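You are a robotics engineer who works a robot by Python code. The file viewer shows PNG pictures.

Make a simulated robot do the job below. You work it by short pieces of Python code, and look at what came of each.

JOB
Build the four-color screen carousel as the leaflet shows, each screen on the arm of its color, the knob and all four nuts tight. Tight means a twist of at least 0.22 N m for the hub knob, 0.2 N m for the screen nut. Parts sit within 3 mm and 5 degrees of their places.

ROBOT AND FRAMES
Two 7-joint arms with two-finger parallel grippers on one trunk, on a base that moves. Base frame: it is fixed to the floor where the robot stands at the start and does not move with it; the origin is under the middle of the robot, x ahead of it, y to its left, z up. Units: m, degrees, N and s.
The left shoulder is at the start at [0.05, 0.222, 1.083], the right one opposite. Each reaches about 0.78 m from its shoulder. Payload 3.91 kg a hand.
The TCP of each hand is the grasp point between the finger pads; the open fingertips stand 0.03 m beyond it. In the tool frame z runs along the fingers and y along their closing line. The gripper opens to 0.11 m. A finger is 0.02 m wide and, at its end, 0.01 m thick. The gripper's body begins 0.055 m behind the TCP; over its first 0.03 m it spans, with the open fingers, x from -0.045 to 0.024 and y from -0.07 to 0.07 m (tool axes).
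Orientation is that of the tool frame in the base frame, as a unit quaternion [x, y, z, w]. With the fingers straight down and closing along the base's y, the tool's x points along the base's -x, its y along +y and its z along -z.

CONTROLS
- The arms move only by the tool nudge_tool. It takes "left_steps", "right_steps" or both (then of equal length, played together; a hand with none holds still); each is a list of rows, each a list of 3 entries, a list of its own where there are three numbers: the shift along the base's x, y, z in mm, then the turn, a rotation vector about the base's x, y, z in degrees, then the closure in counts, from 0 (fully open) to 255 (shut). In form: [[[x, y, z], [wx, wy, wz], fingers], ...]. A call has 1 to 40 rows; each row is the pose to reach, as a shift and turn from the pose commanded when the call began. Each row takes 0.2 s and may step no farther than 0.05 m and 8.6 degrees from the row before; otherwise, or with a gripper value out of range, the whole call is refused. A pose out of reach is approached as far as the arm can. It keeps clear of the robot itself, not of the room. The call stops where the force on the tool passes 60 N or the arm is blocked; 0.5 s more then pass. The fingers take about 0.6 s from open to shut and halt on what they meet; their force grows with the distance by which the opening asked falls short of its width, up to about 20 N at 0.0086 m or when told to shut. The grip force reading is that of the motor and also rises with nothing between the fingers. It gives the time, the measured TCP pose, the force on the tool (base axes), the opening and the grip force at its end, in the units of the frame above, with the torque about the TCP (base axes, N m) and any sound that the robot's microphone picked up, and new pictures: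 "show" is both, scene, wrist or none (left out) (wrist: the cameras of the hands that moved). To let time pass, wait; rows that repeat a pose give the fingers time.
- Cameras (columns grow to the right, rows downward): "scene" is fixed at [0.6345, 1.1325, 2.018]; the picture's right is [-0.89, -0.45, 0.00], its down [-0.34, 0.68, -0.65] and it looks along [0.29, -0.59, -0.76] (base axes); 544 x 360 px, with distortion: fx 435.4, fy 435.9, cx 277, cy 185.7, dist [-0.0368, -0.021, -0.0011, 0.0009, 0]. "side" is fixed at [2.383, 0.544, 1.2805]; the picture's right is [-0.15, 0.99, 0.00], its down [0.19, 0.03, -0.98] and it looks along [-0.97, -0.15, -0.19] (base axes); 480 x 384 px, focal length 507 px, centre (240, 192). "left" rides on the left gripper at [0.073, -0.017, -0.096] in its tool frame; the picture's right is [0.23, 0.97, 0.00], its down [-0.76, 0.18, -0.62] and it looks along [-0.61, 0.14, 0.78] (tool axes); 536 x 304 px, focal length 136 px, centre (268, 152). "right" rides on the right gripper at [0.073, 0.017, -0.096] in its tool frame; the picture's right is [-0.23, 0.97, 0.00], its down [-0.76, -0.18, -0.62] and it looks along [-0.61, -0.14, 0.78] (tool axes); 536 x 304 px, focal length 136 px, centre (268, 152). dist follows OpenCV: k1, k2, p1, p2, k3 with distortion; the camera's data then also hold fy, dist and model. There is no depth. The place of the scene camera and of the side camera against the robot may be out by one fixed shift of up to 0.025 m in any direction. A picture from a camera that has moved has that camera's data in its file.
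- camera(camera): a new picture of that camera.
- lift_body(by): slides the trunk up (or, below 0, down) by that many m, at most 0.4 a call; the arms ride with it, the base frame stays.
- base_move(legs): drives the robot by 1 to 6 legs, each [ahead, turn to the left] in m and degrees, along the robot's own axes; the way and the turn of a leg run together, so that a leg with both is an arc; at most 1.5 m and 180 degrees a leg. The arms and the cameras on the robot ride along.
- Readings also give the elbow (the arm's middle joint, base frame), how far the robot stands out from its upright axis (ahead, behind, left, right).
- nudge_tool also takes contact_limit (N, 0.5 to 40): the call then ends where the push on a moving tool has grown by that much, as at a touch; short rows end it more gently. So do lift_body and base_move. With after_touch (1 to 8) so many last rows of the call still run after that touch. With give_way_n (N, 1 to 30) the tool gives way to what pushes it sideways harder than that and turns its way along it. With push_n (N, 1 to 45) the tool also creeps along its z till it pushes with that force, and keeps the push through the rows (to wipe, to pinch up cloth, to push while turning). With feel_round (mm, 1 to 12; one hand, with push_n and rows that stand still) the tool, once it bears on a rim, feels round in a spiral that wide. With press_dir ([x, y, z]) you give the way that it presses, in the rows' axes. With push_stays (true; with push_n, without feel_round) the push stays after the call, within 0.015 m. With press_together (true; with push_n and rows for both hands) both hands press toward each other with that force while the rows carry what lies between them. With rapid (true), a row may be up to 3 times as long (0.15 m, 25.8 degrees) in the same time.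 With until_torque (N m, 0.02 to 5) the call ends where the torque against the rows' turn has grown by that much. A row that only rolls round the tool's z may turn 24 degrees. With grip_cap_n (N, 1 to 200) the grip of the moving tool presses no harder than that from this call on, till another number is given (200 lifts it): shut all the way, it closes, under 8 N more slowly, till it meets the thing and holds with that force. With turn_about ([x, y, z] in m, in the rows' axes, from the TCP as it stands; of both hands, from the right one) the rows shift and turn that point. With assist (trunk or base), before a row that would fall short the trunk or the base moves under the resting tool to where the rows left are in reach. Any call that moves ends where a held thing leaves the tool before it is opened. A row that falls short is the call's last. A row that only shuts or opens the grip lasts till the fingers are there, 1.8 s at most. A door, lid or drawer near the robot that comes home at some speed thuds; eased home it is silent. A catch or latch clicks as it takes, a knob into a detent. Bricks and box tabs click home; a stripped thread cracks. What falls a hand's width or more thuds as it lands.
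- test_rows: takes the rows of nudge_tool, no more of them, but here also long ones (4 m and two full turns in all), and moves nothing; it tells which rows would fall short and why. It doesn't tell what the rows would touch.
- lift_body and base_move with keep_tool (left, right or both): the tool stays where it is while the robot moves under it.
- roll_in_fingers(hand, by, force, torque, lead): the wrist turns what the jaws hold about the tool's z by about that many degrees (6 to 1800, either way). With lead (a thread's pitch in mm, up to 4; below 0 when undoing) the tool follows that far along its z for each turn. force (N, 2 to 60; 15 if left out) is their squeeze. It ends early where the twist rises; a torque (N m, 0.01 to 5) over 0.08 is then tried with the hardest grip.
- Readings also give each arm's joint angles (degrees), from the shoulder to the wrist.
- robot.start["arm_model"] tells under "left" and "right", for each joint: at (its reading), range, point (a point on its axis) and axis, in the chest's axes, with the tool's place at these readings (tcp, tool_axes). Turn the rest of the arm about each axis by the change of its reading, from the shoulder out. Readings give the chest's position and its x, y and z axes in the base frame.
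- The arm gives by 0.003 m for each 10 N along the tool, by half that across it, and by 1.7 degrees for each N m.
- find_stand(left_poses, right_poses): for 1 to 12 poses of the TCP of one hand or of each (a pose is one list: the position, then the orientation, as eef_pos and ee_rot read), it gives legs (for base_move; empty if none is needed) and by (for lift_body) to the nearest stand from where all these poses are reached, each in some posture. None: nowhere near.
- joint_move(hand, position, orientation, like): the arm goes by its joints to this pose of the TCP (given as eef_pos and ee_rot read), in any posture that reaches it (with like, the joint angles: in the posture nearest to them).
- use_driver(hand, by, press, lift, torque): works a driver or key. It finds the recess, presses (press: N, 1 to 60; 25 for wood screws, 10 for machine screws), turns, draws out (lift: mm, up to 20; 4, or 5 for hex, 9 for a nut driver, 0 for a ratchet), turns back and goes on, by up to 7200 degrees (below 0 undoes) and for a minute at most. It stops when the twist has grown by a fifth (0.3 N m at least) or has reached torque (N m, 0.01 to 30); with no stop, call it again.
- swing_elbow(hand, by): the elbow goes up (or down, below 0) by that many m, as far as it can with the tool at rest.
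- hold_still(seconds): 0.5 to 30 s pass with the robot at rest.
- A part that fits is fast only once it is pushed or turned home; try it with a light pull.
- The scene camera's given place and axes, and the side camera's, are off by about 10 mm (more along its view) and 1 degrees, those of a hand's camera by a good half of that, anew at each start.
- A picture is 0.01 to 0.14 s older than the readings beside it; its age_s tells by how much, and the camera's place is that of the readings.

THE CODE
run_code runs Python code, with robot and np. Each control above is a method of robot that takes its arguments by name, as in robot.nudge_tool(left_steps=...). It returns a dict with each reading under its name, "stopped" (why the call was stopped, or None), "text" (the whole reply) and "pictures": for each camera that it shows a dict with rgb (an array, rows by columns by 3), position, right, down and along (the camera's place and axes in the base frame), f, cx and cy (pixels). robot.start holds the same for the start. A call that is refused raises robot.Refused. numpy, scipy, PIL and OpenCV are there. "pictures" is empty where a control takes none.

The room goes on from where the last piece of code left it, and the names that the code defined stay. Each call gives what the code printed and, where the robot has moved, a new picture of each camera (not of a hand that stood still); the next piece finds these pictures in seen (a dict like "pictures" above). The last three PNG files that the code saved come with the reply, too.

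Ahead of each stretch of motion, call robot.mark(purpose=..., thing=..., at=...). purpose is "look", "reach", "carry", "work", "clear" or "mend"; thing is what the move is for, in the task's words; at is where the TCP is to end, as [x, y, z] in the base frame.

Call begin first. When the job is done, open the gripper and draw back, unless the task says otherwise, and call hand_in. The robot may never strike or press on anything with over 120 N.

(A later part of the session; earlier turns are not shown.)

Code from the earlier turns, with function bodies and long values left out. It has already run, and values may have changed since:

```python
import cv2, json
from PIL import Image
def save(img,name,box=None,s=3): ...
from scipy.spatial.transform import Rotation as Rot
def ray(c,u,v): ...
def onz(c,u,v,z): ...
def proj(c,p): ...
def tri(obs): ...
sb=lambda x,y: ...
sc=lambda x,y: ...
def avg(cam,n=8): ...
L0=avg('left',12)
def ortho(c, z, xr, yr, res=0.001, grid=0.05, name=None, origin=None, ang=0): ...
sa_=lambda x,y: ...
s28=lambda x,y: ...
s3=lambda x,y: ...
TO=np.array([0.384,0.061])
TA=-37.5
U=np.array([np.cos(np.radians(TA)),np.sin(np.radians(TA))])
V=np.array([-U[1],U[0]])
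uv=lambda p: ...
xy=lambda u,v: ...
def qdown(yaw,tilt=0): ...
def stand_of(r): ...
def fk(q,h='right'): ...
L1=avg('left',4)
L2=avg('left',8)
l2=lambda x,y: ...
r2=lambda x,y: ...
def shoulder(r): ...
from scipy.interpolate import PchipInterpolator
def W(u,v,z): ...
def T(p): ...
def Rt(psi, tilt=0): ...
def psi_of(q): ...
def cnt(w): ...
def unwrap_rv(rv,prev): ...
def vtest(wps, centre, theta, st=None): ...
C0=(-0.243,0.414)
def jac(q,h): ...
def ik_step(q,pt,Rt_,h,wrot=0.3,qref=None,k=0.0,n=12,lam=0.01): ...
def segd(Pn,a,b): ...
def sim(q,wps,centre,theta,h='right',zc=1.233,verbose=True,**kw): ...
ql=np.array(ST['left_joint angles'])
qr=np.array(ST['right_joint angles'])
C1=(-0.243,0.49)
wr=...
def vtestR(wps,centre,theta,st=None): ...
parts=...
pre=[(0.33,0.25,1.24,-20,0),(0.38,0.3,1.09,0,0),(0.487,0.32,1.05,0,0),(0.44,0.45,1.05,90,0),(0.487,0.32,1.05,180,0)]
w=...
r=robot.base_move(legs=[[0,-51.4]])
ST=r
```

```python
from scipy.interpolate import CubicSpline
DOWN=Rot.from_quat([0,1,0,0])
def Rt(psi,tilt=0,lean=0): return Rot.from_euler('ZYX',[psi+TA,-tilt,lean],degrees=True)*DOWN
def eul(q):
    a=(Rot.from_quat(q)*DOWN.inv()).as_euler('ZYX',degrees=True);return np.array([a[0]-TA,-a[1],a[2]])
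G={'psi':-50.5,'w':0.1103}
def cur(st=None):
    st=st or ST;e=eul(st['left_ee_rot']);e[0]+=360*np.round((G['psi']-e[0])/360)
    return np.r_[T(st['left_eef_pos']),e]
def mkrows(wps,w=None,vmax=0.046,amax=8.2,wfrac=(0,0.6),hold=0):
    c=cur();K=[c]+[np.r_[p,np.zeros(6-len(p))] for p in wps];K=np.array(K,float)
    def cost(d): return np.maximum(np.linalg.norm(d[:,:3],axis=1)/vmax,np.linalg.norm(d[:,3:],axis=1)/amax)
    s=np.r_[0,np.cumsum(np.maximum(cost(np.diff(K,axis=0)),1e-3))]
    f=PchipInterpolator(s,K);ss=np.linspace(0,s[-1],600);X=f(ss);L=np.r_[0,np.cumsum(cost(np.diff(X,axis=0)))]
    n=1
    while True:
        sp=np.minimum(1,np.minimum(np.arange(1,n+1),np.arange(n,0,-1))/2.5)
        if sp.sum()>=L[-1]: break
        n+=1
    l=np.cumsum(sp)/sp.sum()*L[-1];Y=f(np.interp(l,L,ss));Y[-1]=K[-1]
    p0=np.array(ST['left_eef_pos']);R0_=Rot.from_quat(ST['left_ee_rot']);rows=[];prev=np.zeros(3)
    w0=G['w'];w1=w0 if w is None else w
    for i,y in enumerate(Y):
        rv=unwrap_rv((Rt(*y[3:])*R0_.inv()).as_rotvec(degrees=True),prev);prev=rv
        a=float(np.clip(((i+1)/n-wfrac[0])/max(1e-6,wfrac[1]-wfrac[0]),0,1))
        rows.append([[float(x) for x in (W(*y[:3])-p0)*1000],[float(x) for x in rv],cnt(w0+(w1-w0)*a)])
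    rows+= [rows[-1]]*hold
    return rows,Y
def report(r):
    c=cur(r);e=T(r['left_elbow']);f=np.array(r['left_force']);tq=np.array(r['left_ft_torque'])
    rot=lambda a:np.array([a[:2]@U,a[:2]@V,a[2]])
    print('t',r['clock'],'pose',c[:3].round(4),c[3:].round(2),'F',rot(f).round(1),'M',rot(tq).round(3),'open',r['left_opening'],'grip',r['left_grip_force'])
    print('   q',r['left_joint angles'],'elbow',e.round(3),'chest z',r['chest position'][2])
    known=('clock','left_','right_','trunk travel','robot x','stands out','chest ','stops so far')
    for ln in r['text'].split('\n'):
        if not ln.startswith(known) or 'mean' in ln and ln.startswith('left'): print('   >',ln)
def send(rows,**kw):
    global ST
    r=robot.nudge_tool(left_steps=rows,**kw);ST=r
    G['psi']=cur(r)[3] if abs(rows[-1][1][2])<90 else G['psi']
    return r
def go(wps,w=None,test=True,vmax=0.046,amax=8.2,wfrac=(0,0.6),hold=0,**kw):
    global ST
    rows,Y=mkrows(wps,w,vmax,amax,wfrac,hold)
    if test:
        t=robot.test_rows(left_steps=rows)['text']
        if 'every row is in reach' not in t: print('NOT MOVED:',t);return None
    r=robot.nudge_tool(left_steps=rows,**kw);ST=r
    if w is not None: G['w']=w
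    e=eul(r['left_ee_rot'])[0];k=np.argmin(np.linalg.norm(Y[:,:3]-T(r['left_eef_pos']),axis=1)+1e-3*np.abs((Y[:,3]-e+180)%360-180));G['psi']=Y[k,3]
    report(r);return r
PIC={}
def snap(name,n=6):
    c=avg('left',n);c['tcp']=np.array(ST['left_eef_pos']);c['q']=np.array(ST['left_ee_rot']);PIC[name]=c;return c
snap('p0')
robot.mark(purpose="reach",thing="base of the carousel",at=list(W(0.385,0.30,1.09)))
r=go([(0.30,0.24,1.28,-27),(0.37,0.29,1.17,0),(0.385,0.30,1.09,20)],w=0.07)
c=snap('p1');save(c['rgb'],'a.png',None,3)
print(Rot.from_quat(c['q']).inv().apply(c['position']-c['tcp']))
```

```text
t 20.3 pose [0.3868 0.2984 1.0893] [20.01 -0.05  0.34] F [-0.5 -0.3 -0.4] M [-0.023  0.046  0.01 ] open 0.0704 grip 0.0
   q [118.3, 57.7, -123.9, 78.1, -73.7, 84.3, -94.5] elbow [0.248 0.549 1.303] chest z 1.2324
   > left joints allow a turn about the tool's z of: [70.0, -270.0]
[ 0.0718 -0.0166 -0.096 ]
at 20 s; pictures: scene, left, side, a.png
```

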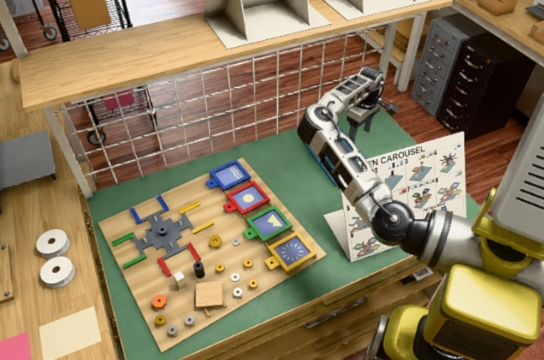

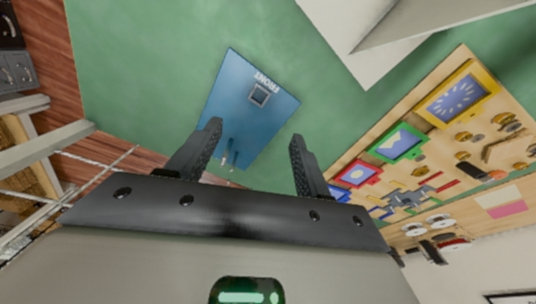

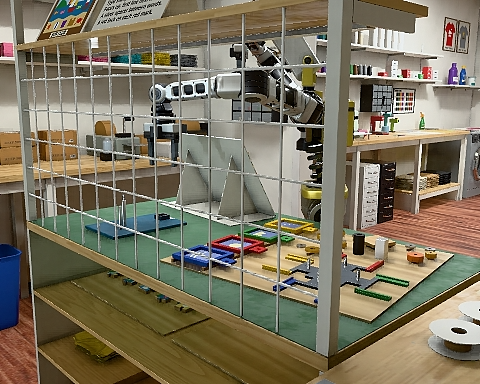

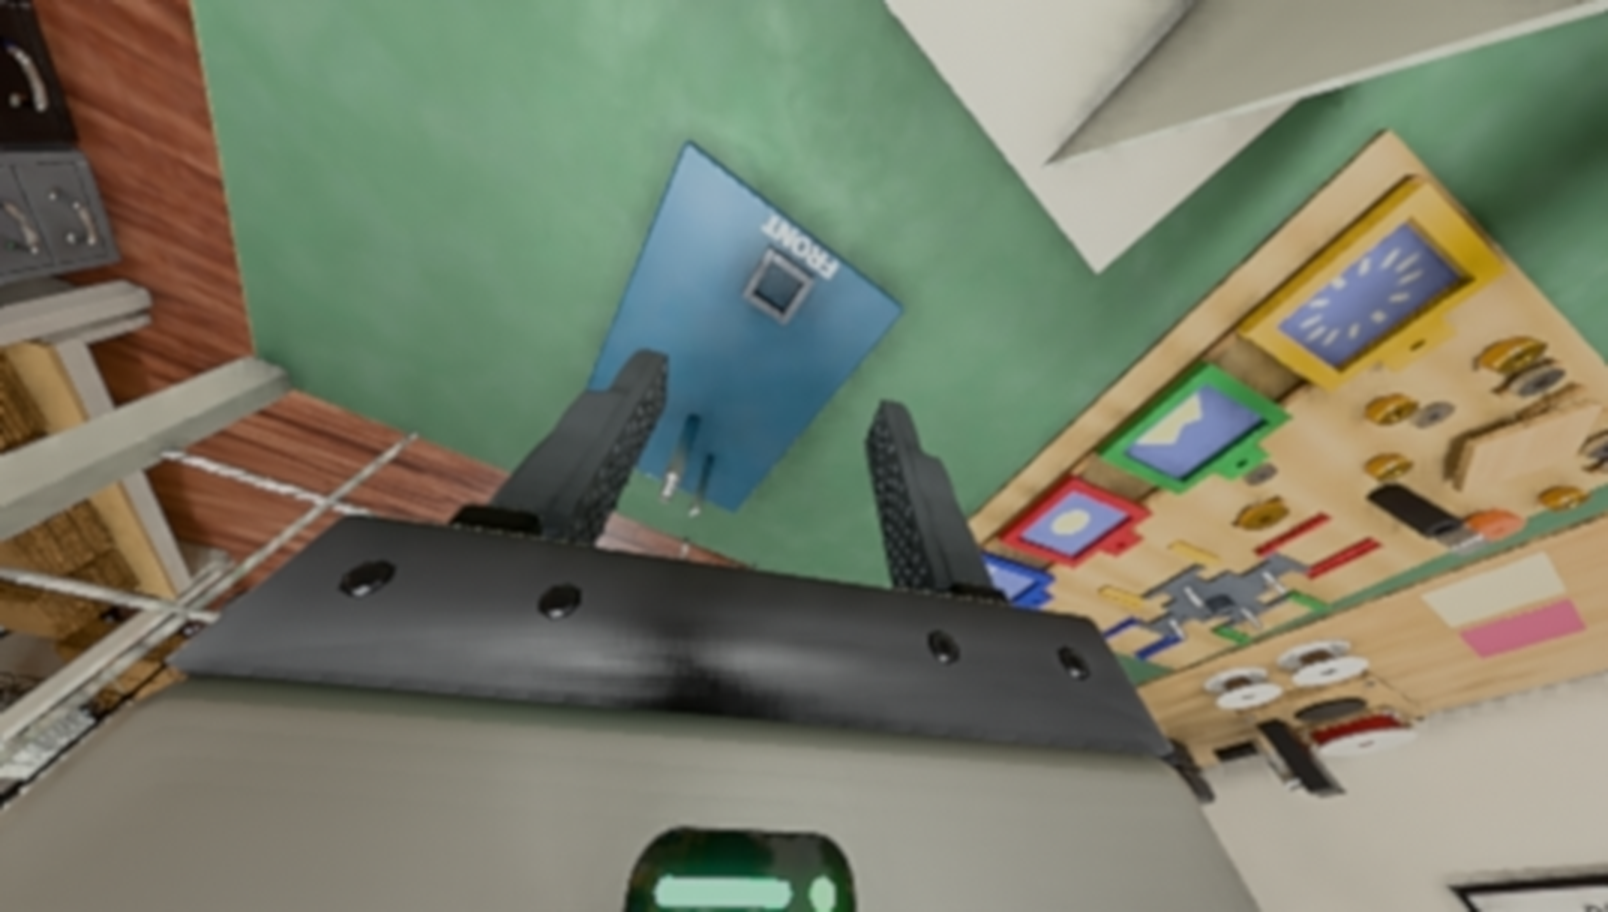

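```python
def camtool(c,tcp,q):
    R=Rot.from_quat(q);M=np.array([c['right'],c['down'],c['along']]).T
    return R.inv().apply(c['position']-np.array(tcp)),(R.inv()*Rot.from_matrix(M)).as_rotvec(degrees=True)
print(camtool(L0,robot.start['left_eef_pos'],robot.start['left_ee_rot']))
print(camtool(L1,[0.4642, 0.1591, 1.361],[0.0, 1.0, 0.001, 0.0]))
print(camtool(L2,[0.9055, 0.3958, 1.3623],[0.31, 0.951, 0.0, 0.001]))
for k in PIC: print(k,camtool(PIC[k],PIC[k]['tcp'],PIC[k]['q']))
for i in range(3):
    x=robot.camera(camera='left');print(x['pictures']['left']['position'],x['pictures']['left']['right'],x.get('left_eef_pos'),x['text'][:200])
print(ST['text'])
def oview(c,z,u,v,half=0.05,res=None,grid=0.01,name='a.png',hv=None):
    hv=hv or half;res=res or max(half,hv)/500
    return ortho(c,z,(u-half,u+half),(v-hv,v+hv),res,grid,name,TO,TA)
oview(PIC['p1'],0.89,0.5,0.3,0.22,grid=0.02,name='a.png',hv=0.2)
oview(PIC['p0'],0.89,0.5,0.3,0.22,grid=0.02,name='b.png',hv=0.2)
```

```text
(array([ 0.0735, -0.0193, -0.0963]), array([-32.3811, -25.9974,  73.6887]))
(array([ 0.0722, -0.0191, -0.0964]), array([-32.5645, -25.9077,  73.7422]))
(array([ 0.072 , -0.0174, -0.0951]), array([-32.6463, -25.6565,  73.5673]))
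p0 (array([ 0.0704, -0.0169, -0.0952]), array([-32.4731, -25.8942,  73.5747]))
p1 (array([ 0.0718, -0.0166, -0.096 ]), array([-32.5132, -26.0641,  73.6997]))
[0.799  0.0675 1.1853] [0.0765 0.9971 0.0027] None taken
[0.799  0.0675 1.1853] [0.0765 0.9971 0.0027] None taken
[0.799  0.0675 1.1853] [0.0765 0.9971 0.0027] None taken
clock: 20.3
left_eef_pos: [0.8725, 0.0623, 1.0893]
left_ee_rot: [0.152, 0.988, 0.003, 0.0]
left_force: [-0.6, 0.1, -0.4]
left_ft_torque: [0.01, 0.05, 0.01]
left_opening: 0.0704
left_grip_force: 0.0
left_joint angles: [118.3, 57.7, -123.9, 78.1, -73.7, 84.3, -94.5]
left_elbow: [0.9146, 0.3455, 1.3027]
right_eef_pos: [0.3113, 0.2206, 1.3703]
right_ee_rot: [0.693, 0.721, 0.0, 0.001]
right_force: [-0.1, 0.9, 0.2]
right_ft_torque: [0.0, -0.01, 0.0]
right_opening: 0.1102
right_grip_force: 0.0
right_joint angles: [139.3, 36.0, -86.7, 94.8, -43.8, 115.4, -108.9]
right_elbow: [0.0719, 0.308, 1.4231]
left joints allow a turn about the tool's z of: [70.0, -270.0]
trunk travel left (down, up): [-0.475, 0.008]
robot x, y, heading: [0.4459, 0.5361, -88.0]
stands out: [0.55, 0.293, 0.532, 0.443]
chest position: [0.4442, 0.5361, 1.2324]
chest axes: [[0.0383, -0.9993, -0.0001], [0.9993, 0.0383, -0.0001], [0.0001, -0.0001, 1.0]]
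stops so far: 1
at 20 s; pictures: a.png, b.png
```

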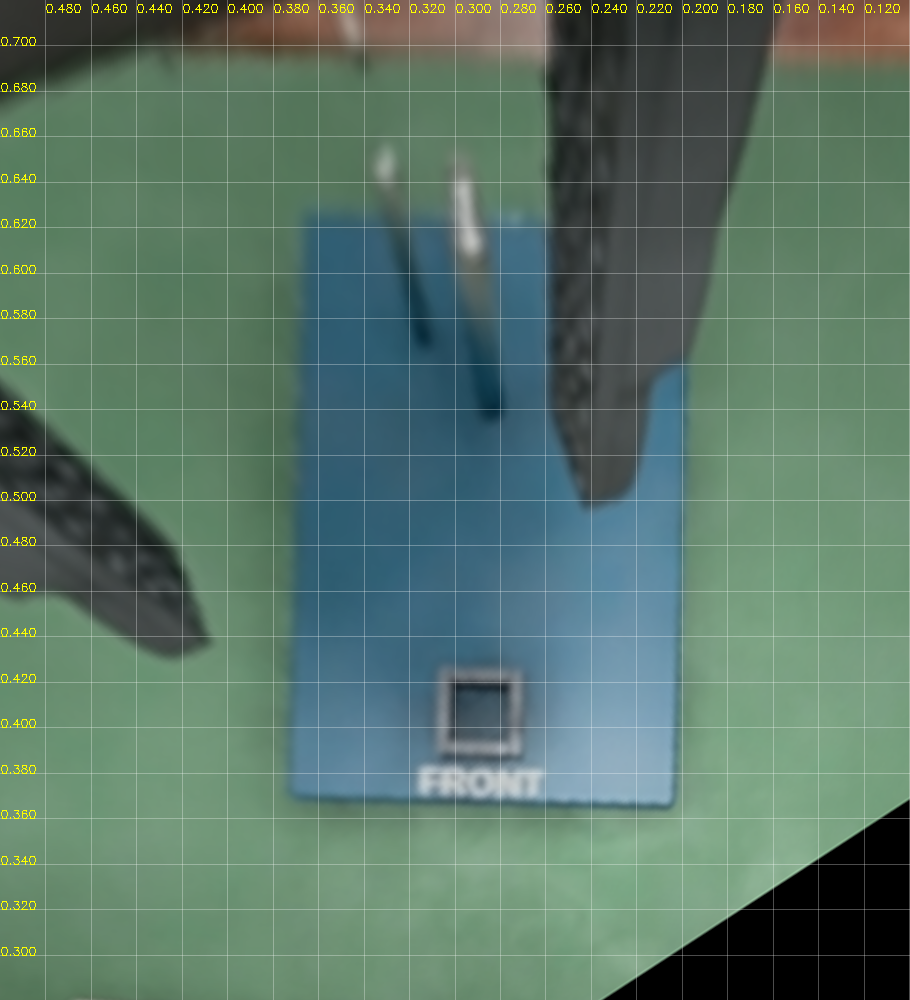

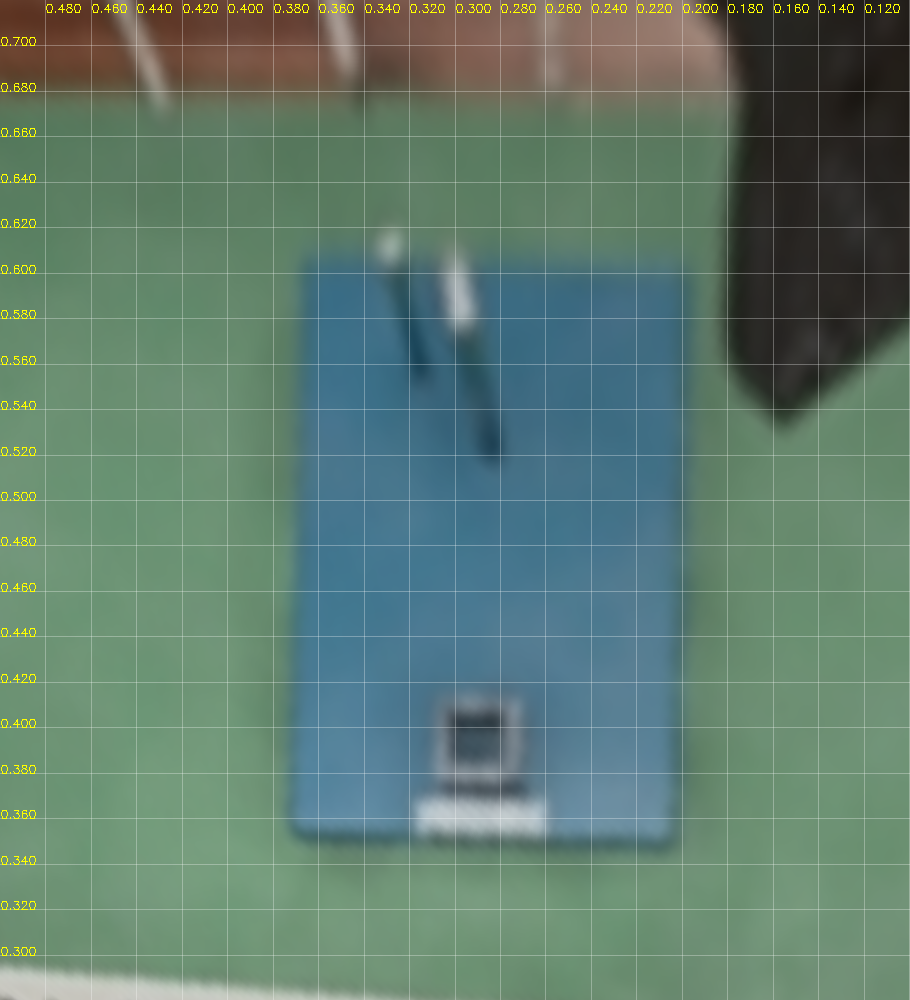

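```python
robot.mark(purpose="reach",thing="base of the carousel",at=list(W(0.402,0.29,0.975)))
r=go([(0.402,0.29,0.975,88.7)],w=0.06)
c=snap('p2');save(c['rgb'],'a.png',None,3)
oview(c,0.89,0.45,0.3,0.18,grid=0.02,name='b.png',hv=0.15)
```

```text
t 22.7 pose [0.3998 0.2911 0.9746] [88.94 -0.1  -0.46] F [-0.6 -0.3  0.7] M [-0.004  0.022  0.01 ] open 0.0601 grip 0.1
   q [101.7, 54.9, -123.1, 72.3, -76.1, 69.8, -27.6] elbow [0.26  0.528 1.258] chest z 1.2323
   > left joints allow a turn about the tool's z of: [140.0, -200.0]
at 23 s; pictures: scene, left, side, a.png, b.png
```

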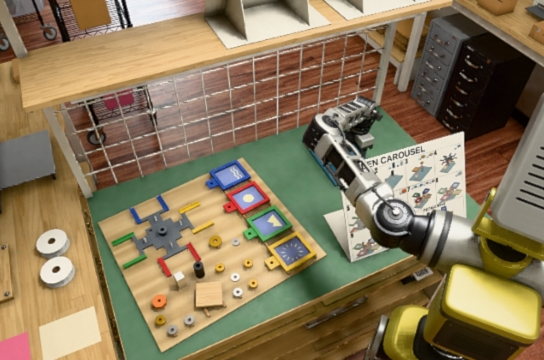

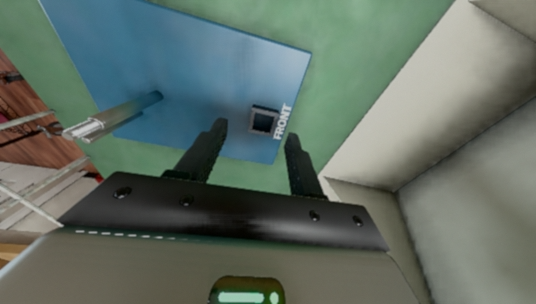

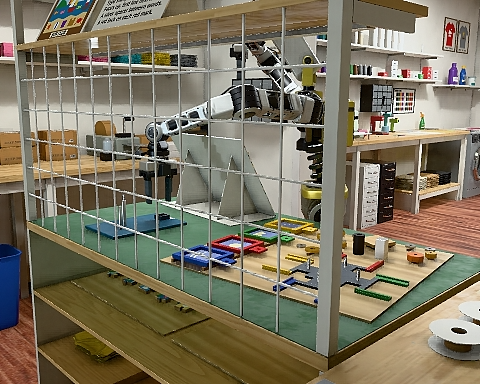

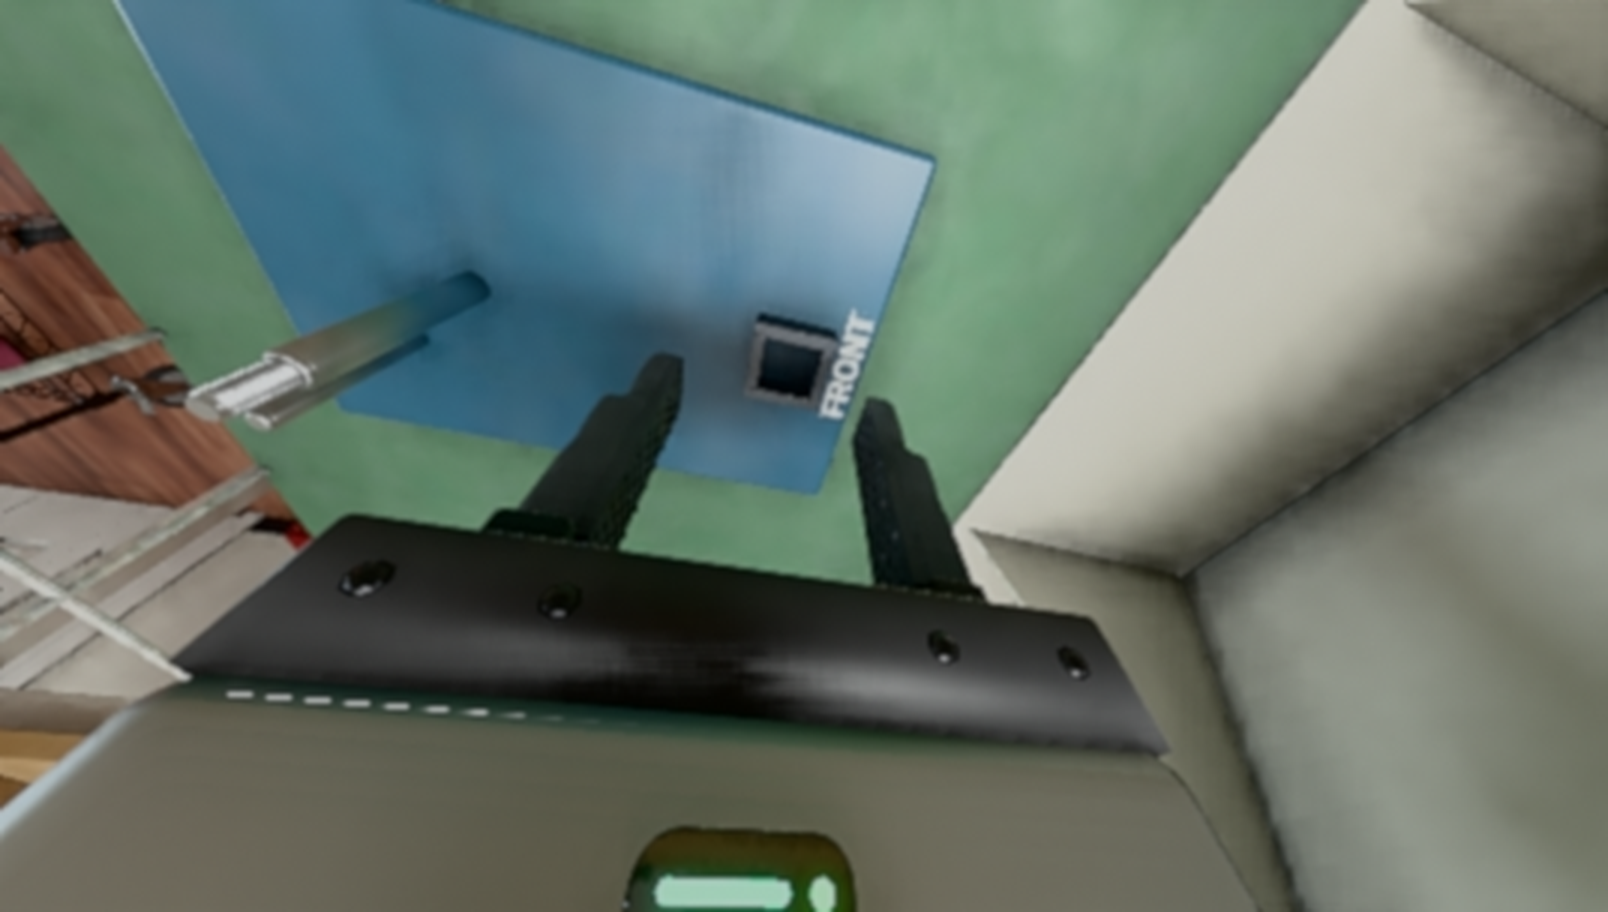

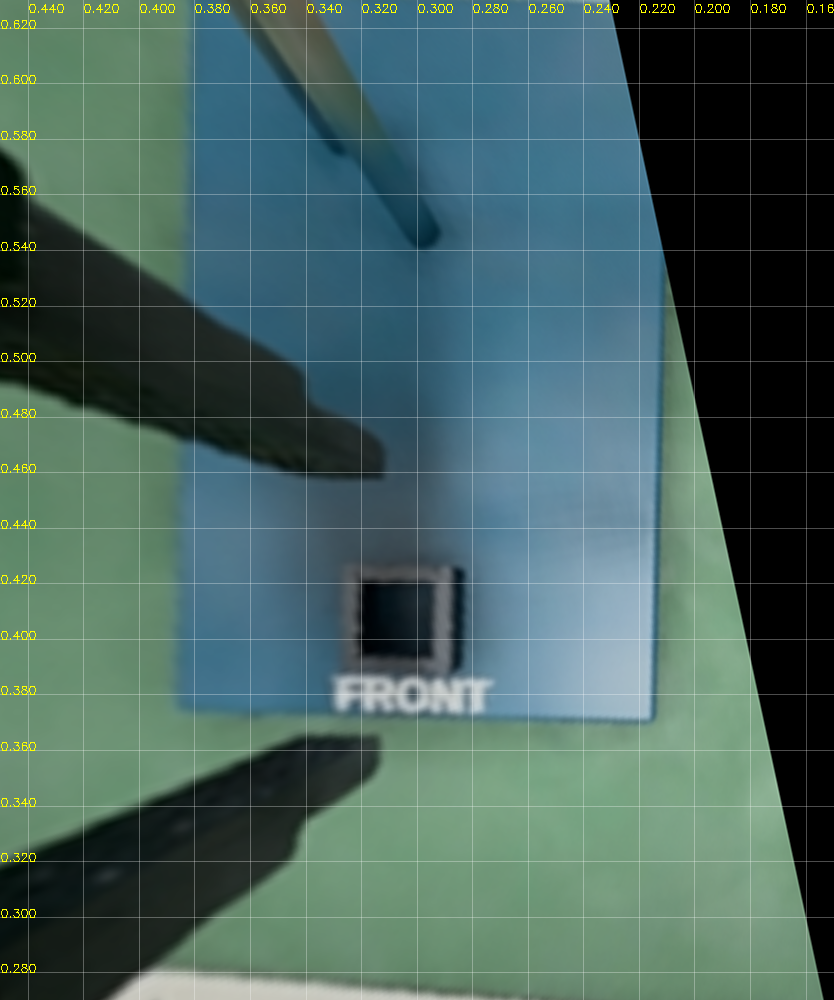

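```python
from scipy.optimize import least_squares
from scipy.ndimage import map_coordinates, gaussian_filter
L2['tcp']=np.array([0.9055,0.3958,1.3623]);L2['q']=np.array([0.31,0.951,0,0.001]);PIC['L2']=L2
L1['tcp']=np.array([0.4642,0.1591,1.361]);L1['q']=np.array([0,1,0.001,0]);PIC['L1']=L1
L0['tcp']=np.array([0.4642,0.1591,1.2113]);L0['q']=np.array([0,1,0.001,0]);PIC['L0']=L0
PM0=np.array([0.0725,-0.0175,-0.096]);RM0=Rot.from_rotvec([-32.52,-25.90,73.65],degrees=True)
RTB=Rot.from_euler('z',-TA,degrees=True)
MNT=np.zeros(6)
def cam(pic,m=None,d=None):
    m=MNT if m is None else m
    Rt_=RTB*Rot.from_quat(pic['q']);p=T(pic['tcp'])
    if d is not None: p=p+d[:3];Rt_=Rot.from_rotvec(d[3:])*Rt_
    return p+Rt_.apply(PM0+m[:3]),(Rt_*Rot.from_rotvec(m[3:])*RM0).as_matrix()
FC=135.5
def pj(cm,X):
    Y=(np.atleast_2d(X)-cm[0])@cm[1];return np.stack([FC*Y[:,0]/Y[:,2]+CX,FC*Y[:,1]/Y[:,2]+CY],1)
CX,CY=267.5,151.5
def bp(cm,px,z):
    d=cm[1]@np.array([(px[0]-CX)/FC,(px[1]-CY)/FC,1]);return cm[0]+d*(z-cm[0][2])/d[2]
o0=lambda u,v:tuple(proj(PIC['p0'],W(u,v,0.89))[0])
obs={'FR':[('p1',s3(689,142)),('p2',s3(936,158)),('p0',o0(.348,.203)),('L2',l2(410,340))],
'FL':[('p1',s3(903,310)),('p2',s3(818,494)),('p0',o0(.352,.372)),('L2',l2(590,387))],
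'BL':[('p1',s3(737,511)),('p2',s3(341,409)),('p0',o0(.605,.367)),('L2',l2(588,583))],
'foot':[('p1',s3(1099,273)),('p2',s3(954,526)),('L2',l2(699,320))],
'bNR':[('p1',s3(1389,130)),('L2',l2(799,158))],
'yh':[('p1',s3(1417,345)),('L2',l2(971,276))],
'gh':[('p1',s3(1243,464)),('L2',l2(937,417))],
'ptop':[('p1',s3(668,494)),('p2',s3(203,404)),('p0',o0(.606,.301))],
'pin':[('p1',s3(695,511)),('p2',s3(260,421)),('p0',o0(.612,.329))],
'sBR':[('p1',s3(745,293)),('p2',s3(755,326))],'sBL':[('p1',s3(786,324)),('p2',s3(747,394))],'sFR':[('p1',s3(774,250)),('p2',s3(836,341))],
}
names=list(obs)
def tri2(ob,m=None):
    A=np.zeros((3,3));b=np.zeros(3)
    for k,px in ob:
        cm=cam(PIC[k],m);d=cm[1]@np.array([(px[0]-CX)/FC,(px[1]-CY)/FC,1]);d/=np.linalg.norm(d);M=np.eye(3)-np.outer(d,d);A+=M;b+=M@cm[0]
    return np.linalg.solve(A,b)
x0=np.r_[np.zeros(12),np.concatenate([tri2(obs[n]) for n in names])]
def res(x):
    r=[x[:3]/0.006,x[3:6]/0.012,x[6:9]/0.002,x[9:12]/0.003]
    for i,n in enumerate(names):
        for k,px in obs[n]: r.append((pj(cam(PIC[k],x[:6],x[6:12] if k=='L2' else None),x[12+3*i:15+3*i])[0]-px)/0.5)
    return np.concatenate(r)
s=least_squares(res,x0,x_scale=0.001);print(s.x[:3]*1000,np.degrees(s.x[3:6]),s.x[6:12],np.sqrt(np.mean(s.fun**2)))
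cov=np.linalg.inv(s.jac.T@s.jac);print(np.sqrt(np.diag(cov))[:6])
for i,n in enumerate(names):print(n,s.x[12+3*i:15+3*i])
MNT=s.x[:6].copy()
```

```text
[13.9797 -0.298  -1.8473] [-0.5546 -2.4567 -0.3667] [-0.0077 -0.0002 -0.0022  0.0014  0.0095 -0.0006] 4.842229738972951
[0.0014 0.001  0.006  0.0022 0.0043 0.004 ]
FR [0.3652 0.208  0.8867]
FL [0.3671 0.3756 0.8993]
BL [0.6207 0.3702 0.9036]
foot [0.2623 0.4665 0.8672]
bNR [0.1346 0.5414 0.887 ]
yh [0.1734 0.7058 0.9078]
gh [0.297  0.7227 0.9144]
ptop [0.5407 0.2863 0.9946]
pin [0.5686 0.3167 0.9694]
sBR [0.42   0.2774 0.9058]
sBL [0.4195 0.3094 0.9107]
sFR [0.3845 0.2789 0.9012]
at 23 s; pictures: none, as the robot has not moved
```

```python
def show_res(x):
    for i,n in enumerate(names):
        print(n,x[12+3*i:15+3*i],[(k,(pj(cam(PIC[k],x[:6],x[6:12] if k=='L2' else None),x[12+3*i:15+3*i])[0]-px).round(1).tolist()) for k,px in obs[n]])
s=least_squares(res,x0,x_scale=0.001,loss='cauchy');show_res(s.x);print(s.x[:3]*1000,np.degrees(s.x[3:6]),s.x[6:12])
for k in ('p0','p1','p2'): print(k,camtool(PIC[k],PIC[k]['tcp'],PIC[k]['q']))
```

```text
FR [0.3602 0.2141 0.8906] [('p1', [-0.1, -0.0]), ('p2', [-0.1, -0.0]), ('p0', [0.4, -0.1]), ('L2', [-0.1, -0.3])]
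FL [0.3635 0.3814 0.8941] [('p1', [0.6, -0.2]), ('p2', [-0.0, -0.1]), ('p0', [0.2, 0.5]), ('L2', [-0.0, 0.5])]
BL [0.6158 0.3757 0.8945] [('p1', [-0.7, 0.3]), ('p2', [0.1, 0.1]), ('p0', [-0.4, 0.0]), ('L2', [0.2, 0.0])]
foot [0.272  0.4799 0.8882] [('p1', [-0.0, 0.1]), ('p2', [-17.5, 22.8]), ('L2', [-0.0, -0.7])]
bNR [0.1353 0.5465 0.8897] [('p1', [0.0, -0.0]), ('L2', [0.0, 0.1])]
yh [0.175  0.7105 0.9056] [('p1', [0.0, -0.0]), ('L2', [0.0, 0.1])]
gh [0.2983 0.7271 0.9075] [('p1', [0.0, -0.1]), ('L2', [0.0, 0.1])]
ptop [0.5338 0.2948 0.9899] [('p1', [-0.6, 2.2]), ('p2', [0.0, -0.0]), ('p0', [0.2, -0.1])]
pin [0.5596 0.3224 0.965 ] [('p1', [0.3, -0.0]), ('p2', [-0.1, -0.0]), ('p0', [-0.3, -0.1])]
sBR [0.414  0.2813 0.9089] [('p1', [0.0, 1.8]), ('p2', [0.1, -0.0])]
sBL [0.4133 0.3129 0.9101] [('p1', [-0.0, -0.1]), ('p2', [-0.1, 0.0])]
sFR [0.3794 0.2828 0.9033] [('p1', [-0.0, -0.0]), ('p2', [-0.0, 0.0])]
[ 2.2268  8.1032 -0.0311] [-0.3254 -0.2137 -0.0963] [ 0.0001  0.0002  0.0002  0.0002 -0.0001 -0.0005]
p0 (array([ 0.0704, -0.0169, -0.0952]), array([-32.4731, -25.8942,  73.5747]))
p1 (array([ 0.0718, -0.0166, -0.096 ]), array([-32.5132, -26.0641,  73.6997]))
p2 (array([ 0.073 , -0.0192, -0.0969]), array([-32.5755, -25.7637,  73.6858]))
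at 23 s; pictures: none, as the robot has not moved
```

```python
MNT=s.x[:6].copy()
for k,w_ in dict(L0=.1103,L1=.1103,L2=.1103,p0=.1103,p1=.0704,p2=.0601).items(): PIC[k]['w']=w_
def snap(name,n=6):
    c=avg('left',n);c['tcp']=np.array(ST['left_eef_pos']);c['q']=np.array(ST['left_ee_rot']);c['w']=ST['left_opening'];PIC[name]=c;return c
def toolcam(m=None):
    m=MNT if m is None else m
    return PM0+m[:3],(Rot.from_rotvec(m[3:])*RM0).as_matrix()
def boxpts(x,y,z): return np.array([[a,b,c] for a in x for b in y for c in z])
def gmask(pic,dil=2):
    M=np.zeros((304,536),np.uint8);cv2.fillPoly(M,[np.array([(0,262),(57,221),(114,171),(365,205),(391,251),(432,304),(0,304)],np.int32)],1)
    h=pic['w']/2
    for sg in (-1,1):
        for b in (boxpts((-.0105,.0105),(sg*h,sg*(h+.0105)),(-.01,.031)),boxpts((-.011,.011),(sg*h,sg*(h+.02)),(-.05,.002)),boxpts((-.016,.016),(sg*h,sg*(h+.024)),(-.06,-.045))):
            cv2.fillConvexPoly(M,cv2.convexHull(np.round(pj(toolcam(),b)).astype(np.int32)),1)
    return cv2.dilate(M,np.ones((2*dil+1,2*dil+1),np.uint8))>0
def seg(a,b,n=14,t0=0.08,t1=0.92):
    a=np.array(a,float);b=np.array(b,float);t=np.linspace(t0,t1,n)[:,None];X=a+(b-a)*t;return X,X+(b-a)*1e-3
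def circ(c,r,n=28,a0=0,a1=360):
    t=np.radians(np.linspace(a0,a1,n,endpoint=(a1-a0)<360));f=lambda t:np.stack([c[0]+r*np.cos(t),c[1]+r*np.sin(t),np.full(n,c[2])],1);return f(t),f(t+1e-3)
def loc(u,v,yaw,x,y,z):
    a=np.radians(yaw);return np.array([u+x*np.cos(a)-y*np.sin(a),v+x*np.sin(a)+y*np.cos(a),z])
def rect(u,v,yaw,hx,hy,z,sides='fblr',n=12,t0=.1,t1=.9):
    C=lambda a,b:loc(u,v,yaw,a*hx,b*hy,z);d=dict(f=(C(-1,-1),C(-1,1)),b=(C(1,-1),C(1,1)),l=(C(-1,1),C(1,1)),r=(C(-1,-1),C(1,-1)))
    return [seg(*d[k],n,t0,t1) for k in sides]
def cylsil(cm,u,v,r,z0,z1,n=10,sides=(1,-1)):
    d=np.array([u,v])-cm[0][:2];L=np.linalg.norm(d);d=d/L;p=np.array([-d[1],d[0]]);s_=r/L;c_=np.sqrt(max(0,1-s_*s_))
    return [seg([*(np.array([u,v])+r*(sg*c_*p-s_*d)),z0],[*(np.array([u,v])+r*(sg*c_*p-s_*d)),z1],n,0,1) for sg in sides]
def arc(cm,u,v,z,r,side,n=14,span=70):
    # side=+1: the half away from the camera, -1: the half facing it
    d=(np.array([u,v])-cm[0][:2])*side;a=np.degrees(np.arctan2(d[1],d[0]));return circ((u,v,z),r,n,a-span,a+span)
def measure(pic,px,nr,rng,thr):
    if 'sm' not in pic: pic['sm']=gaussian_filter(pic['rgbf'],(0.5,0.5,0));pic['mask']=gmask(pic)
    t=np.arange(-rng-.5,rng+.501,.125);Pp=px[:,None,:]+t[None,:,None]*nr[:,None,:]
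    if 'sp' not in pic:
        from scipy.ndimage import spline_filter
        pic['sp']=[spline_filter(pic['sm'][...,k].astype(float),3) for k in range(3)]
    pr=np.stack([map_coordinates(pic['sp'][k],[Pp[...,1],Pp[...,0]],order=3,prefilter=False,mode='nearest') for k in range(3)],-1)
    g=np.linalg.norm(pr[:,8:]-pr[:,:-8],axis=-1);tt=t[4:-4]
    pk=np.zeros_like(g,bool);pk[:,1:-1]=(g[:,1:-1]>=g[:,:-2])&(g[:,1:-1]>g[:,2:])
    sc=np.where(pk,g*np.exp(-.5*(tt/(rng*.7))**2),0);i=sc.argmax(1);ar=np.arange(len(px));i=np.clip(i,1,len(tt)-2)
    a,b,c=g[ar,i-1],g[ar,i],g[ar,i+1];off=tt[i]+.125*np.clip(.5*(a-c)/(a-2*b+c-1e-9),-1,1)
    ins=(px[:,0]>3)&(px[:,0]<532)&(px[:,1]>3)&(px[:,1]<300)
    ok=ins&(sc.max(1)>0)&(b>thr)&~pic['mask'][np.clip(px[:,1].round().astype(int),0,303),np.clip(px[:,0].round().astype(int),0,535)]
    return px+off[:,None]*nr,ok
def getcam(k,p):
    m=np.array([p['m%d'%i] for i in range(6)]) if 'm0' in p else None
    d=np.array([p[k+'d%d'%i] for i in range(6)]) if k+'d0' in p else None
    return cam(PIC[k],m,d)
def fit(par,model,pics,rngs=(3,2,1.2,1.0),thr=6,sig=0.25,verbose=True,extra=None):
    # par: name -> (value, sigma); sigma 0 = fixed.  model(p,cm,picname)-> list of (X,X2)
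    p={k:v[0] for k,v in par.items()};free=[k for k,v in par.items() if v[1]>0];sg=np.array([par[k][1] for k in free]);x0=np.array([p[k] for k in free]);x=np.zeros(len(free))
    def setp(x): q=dict(p);q.update(zip(free,x0+x*sg));return q
    def pts(q,k):
        cm=getcam(k,q);E=model(q,cm,k);return pj(cm,np.vstack([e[0] for e in E])),pj(cm,np.vstack([e[1] for e in E]))
    for rng in rngs:
        q=setp(x);Ms={}
        for k in pics:
            a,b=pts(q,k);t=b-a;t/=np.linalg.norm(t,axis=1)[:,None]+1e-12;nr=np.stack([-t[:,1],t[:,0]],1);m_,ok=measure(PIC[k],a,nr,rng,thr);Ms[k]=(m_,nr,ok)
        sc=sig*max(1,rng/1.2)
        def rs(x):
            q=setp(x);r=[]
            for k in pics:
                m_,nr,ok=Ms[k];e=((pts(q,k)[0]-m_)*nr).sum(1)[ok]/sc;r.append(np.sign(e)*np.sqrt(2*np.log1p(e*e/2)))
            if extra: r.append(extra(q))
            return np.concatenate(r+[x])
        s=least_squares(rs,x,method='lm',max_nfev=40*len(x));x=s.x
    q=setp(x);sd=np.sqrt(np.diag(np.linalg.inv(s.jac.T@s.jac)))*sg
    if verbose:
        print('  '.join('%s=%.4f(%.4f)'%(k,q[k],e) for k,e in zip(free,sd) if not any(k.startswith(n+'d') for n in pics)))
        for k in pics:
            m_,nr,ok=Ms[k];e=((pts(q,k)[0]-m_)*nr).sum(1)[ok];print('  ',k,'n',ok.sum(),'/',len(ok),'med|e| %.2f'%np.median(np.abs(e)),[round(q[k+'d%d'%i]*(1000 if i<3 else 57.3),2) for i in range(6)] if k+'d0' in q else '')
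    G['last']=(q,model,Ms);return q
def overlay(k,name,q=None,model=None,box=None,s=None,pad=14,show=True):
    q=q or G['last'][0];model=model or G['last'][1];cm=getcam(k,q);a=pj(cm,np.vstack([e[0] for e in model(q,cm,k)]))
    if box is None:
        box=(max(0,int(a[:,0].min())-pad),max(0,int(a[:,1].min())-pad),min(536,int(a[:,0].max())+pad),min(304,int(a[:,1].max())+pad))
    x0,y0,x1,y1=box;s=s or int(max(2,min(1300/(x1-x0),900/(y1-y0),16)))
    im=cv2.resize(PIC[k]['rgb'][y0:y1,x0:x1],None,fx=s,fy=s,interpolation=cv2.INTER_CUBIC)
    for x,y in a: cv2.circle(im,(int((x-x0+.5)*s),int((y-y0+.5)*s)),2,(255,0,255),-1)
    if name: Image.fromarray(im).save(name)
    return im
def dpar(k,sp=0.0005,sr=0.12): return {k+'d%d'%i:(0,sp if i<3 else np.radians(sr)) for i in range(6)}
def mpar(sp=0.004,sr=0.5): return {'m%d'%i:(MNT[i],sp if i<3 else np.radians(sr)) for i in range(6)}
def base_model(p,cm,k):
    u,v,a,z=p['u'],p['v'],p['a'],p['z']
    c=loc(u,v,a,p['cx'],0,z);E=rect(c[0],c[1],a,p['hx'],p['hy'],z,{'p2':'fblr','p1':'blr','p0':'blr','L2':'br'}.get(k,'fblr'),24,.03,.97)
    if k in('p1','p2'):
        c=loc(u,v,a,p['sx'],0,z);E+=rect(c[0],c[1],a,p['so'],p['so'],z+p['sh'],n=8,t0=.2,t1=.8)+rect(c[0],c[1],a,p['si'],p['si'],z+p['sh'],n=6,t0=.25,t1=.75)
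        E+=cylsil(cm,u,v,p['pr'],z+.004,z+.07,14)+[arc(cm,u,v,z,p['pr'],-1,7)]
        c=loc(u,v,a,p['px'],p['py'],z);E+=cylsil(cm,c[0],c[1],p['qr'],z+.004,z+.065,10,(1,-1) if k=='p1' else (1,))
    return E
par=dict(u=(.533,.005),v=(.2945,.005),a=(-1.3,2),z=(.893,.005),cx=(-.044,.005),hx=(.126,.004),hy=(.084,.004),sx=(-.136,.005),so=(.0175,.002),si=(.0125,.002),sh=(.012,.003),pr=(.006,.001),px=(.028,.002),py=(.028,.002),qr=(.004,.001),**mpar(),**dpar('p0'),**dpar('p1'),**dpar('p2'),**dpar('L2',.002,.2))
B0=fit(par,base_model,['p0','p1','p2','L2'])
overlay('p2','a.png');overlay('p1','b.png')
```

```text
u=0.5293(0.0009)  v=0.2930(0.0010)  a=-1.6286(0.2759)  z=0.8949(0.0032)  cx=-0.0425(0.0002)  hx=0.1240(0.0005)  hy=0.0829(0.0003)  sx=-0.1341(0.0005)  so=0.0176(0.0001)  si=0.0123(0.0001)  sh=0.0117(0.0003)  pr=0.0059(0.0000)  px=0.0297(0.0006)  py=0.0299(0.0004)  qr=0.0036(0.0002)  m0=0.0030(0.0008)  m1=0.0107(0.0008)  m2=0.0014(0.0031)  m3=-0.0002(0.0017)  m4=-0.0017(0.0018)  m5=0.0035(0.0046)
   p0 n 61 / 72 med|e| 0.10 [np.float64(0.02), np.float64(-0.19), np.float64(-0.06), np.float64(-0.12), np.float64(-0.02), np.float64(-0.0)]
   p1 n 157 / 183 med|e| 0.11 [np.float64(-0.18), np.float64(0.19), np.float64(0.05), np.float64(-0.12), np.float64(0.06), np.float64(-0.08)]
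   p2 n 162 / 197 med|e| 0.13 [np.float64(0.19), np.float64(-0.08), np.float64(0.06), np.float64(0.0), np.float64(0.07), np.float64(0.03)]
   L2 n 17 / 48 med|e| 0.10 [np.float64(0.14), np.float64(1.62), np.float64(-0.94), np.float64(0.19), np.float64(0.03), np.float64(0.09)]
at 23 s; pictures: a.png, b.png
```

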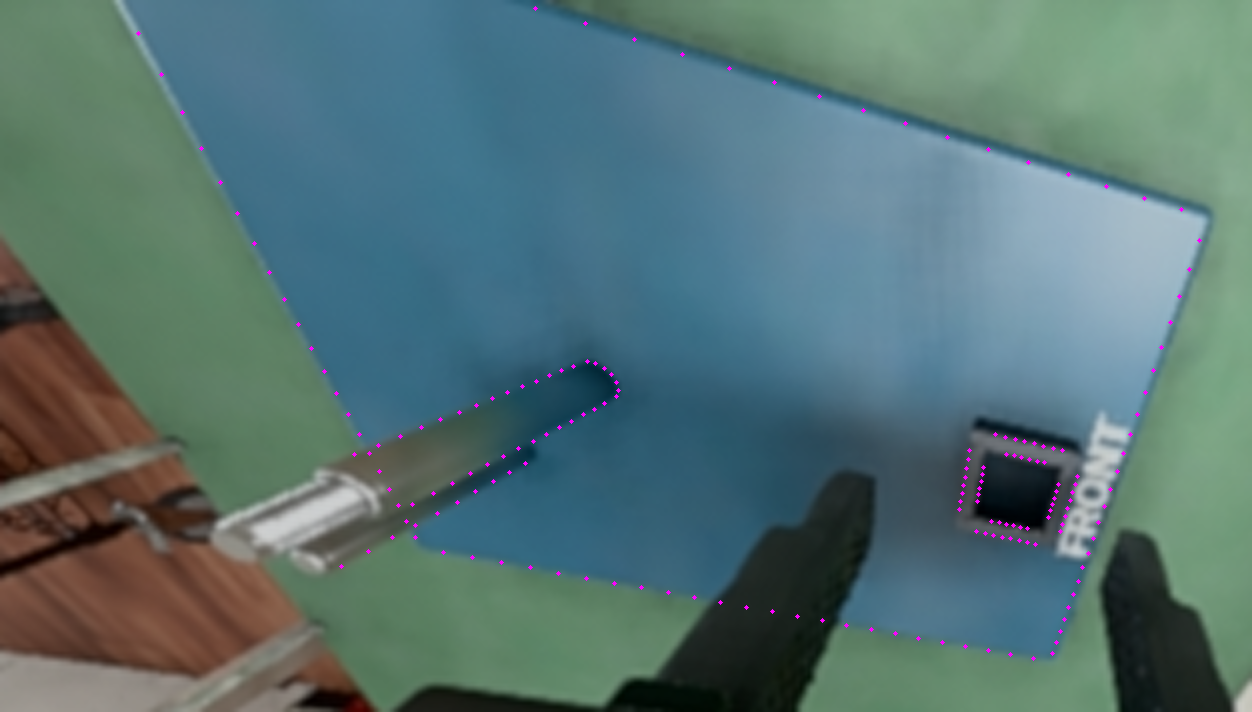

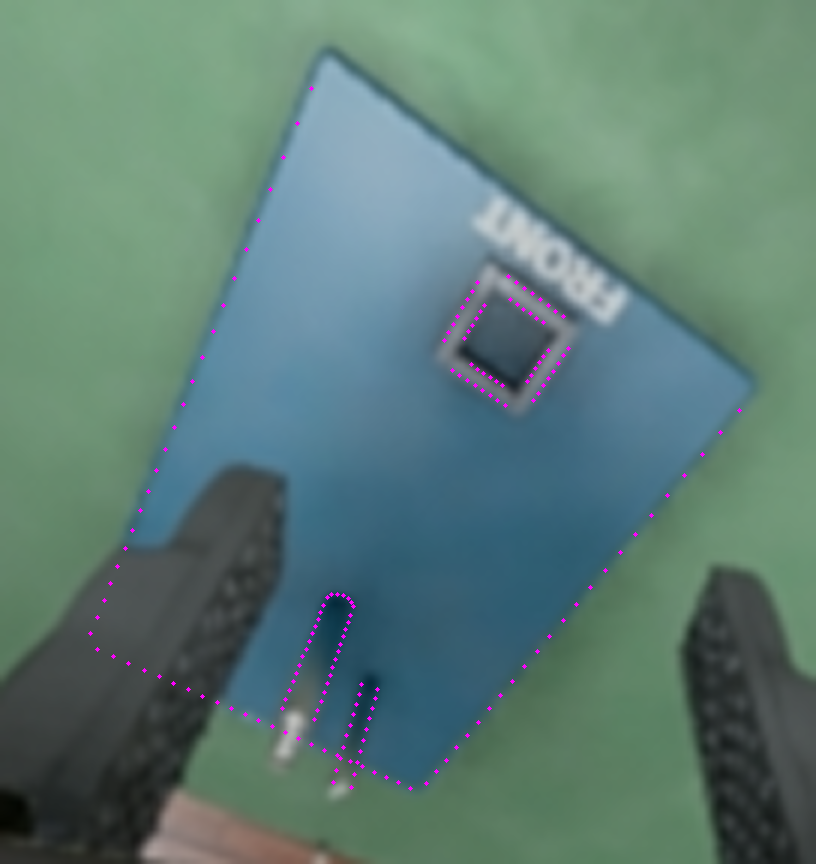

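```python
MNT=np.array([B0['m%d'%i] for i in range(6)])
def fingerdraw(k,box=(170,100,340,200),s=8):
    pic=PIC[k];h=pic['w']/2;x0,y0,x1,y1=box
    im=cv2.resize(np.clip(255*(pic['rgbf'][y0:y1,x0:x1]/255)**0.6,0,255).astype(np.uint8),None,fx=s,fy=s,interpolation=cv2.INTER_CUBIC)
    for sg in (-1,1):
        for a,b in [((-.01,h,-.02),(-.01,h,.03)),((.01,h,-.02),(.01,h,.03)),((-.01,h,.03),(.01,h,.03)),((.01,h,.03),(.01,h+.01,.03)),((.01,h+.01,0),(.01,h+.01,.03))]:
            X=seg(np.array(a)*[1,sg,1],np.array(b)*[1,sg,1],12,0,1)[0]
            for x,y in pj(toolcam(),X): cv2.circle(im,(int((x-x0+.5)*s),int((y-y0+.5)*s)),1,(255,0,255),-1)
    return im
Image.fromarray(fingerdraw('p2')).save('a.png');Image.fromarray(fingerdraw('p1')).save('b.png')
for k,a in [('p2',(158,335)),('p2',(265,472)),('p1',(414,436)),('p1',(686,545))]:
    print(k,bp(cam(PIC[k]),s3(*a),0.887))
print('wire pts',bp(cam(PIC['p1']),s3(330,507),0.97))
print('foot',bp(cam(PIC['p2']),s3(1367,0),0.888),bp(cam(PIC['p2']),s3(954,526),0.888),bp(cam(PIC['p1']),s3(1099,273),0.888))
```

```text
p2 [0.6883 0.352  0.887 ]
p2 [0.6904 0.4396 0.887 ]
p1 [0.6878 0.0902 0.887 ]
p1 [0.6987 0.3546 0.887 ]
wire pts [0.6942 0.0897 0.97  ]
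foot [0.248  0.1509 0.888 ] [0.2677 0.3937 0.888 ] [0.2717 0.4787 0.888 ]
at 23 s; pictures: a.png, b.png
```

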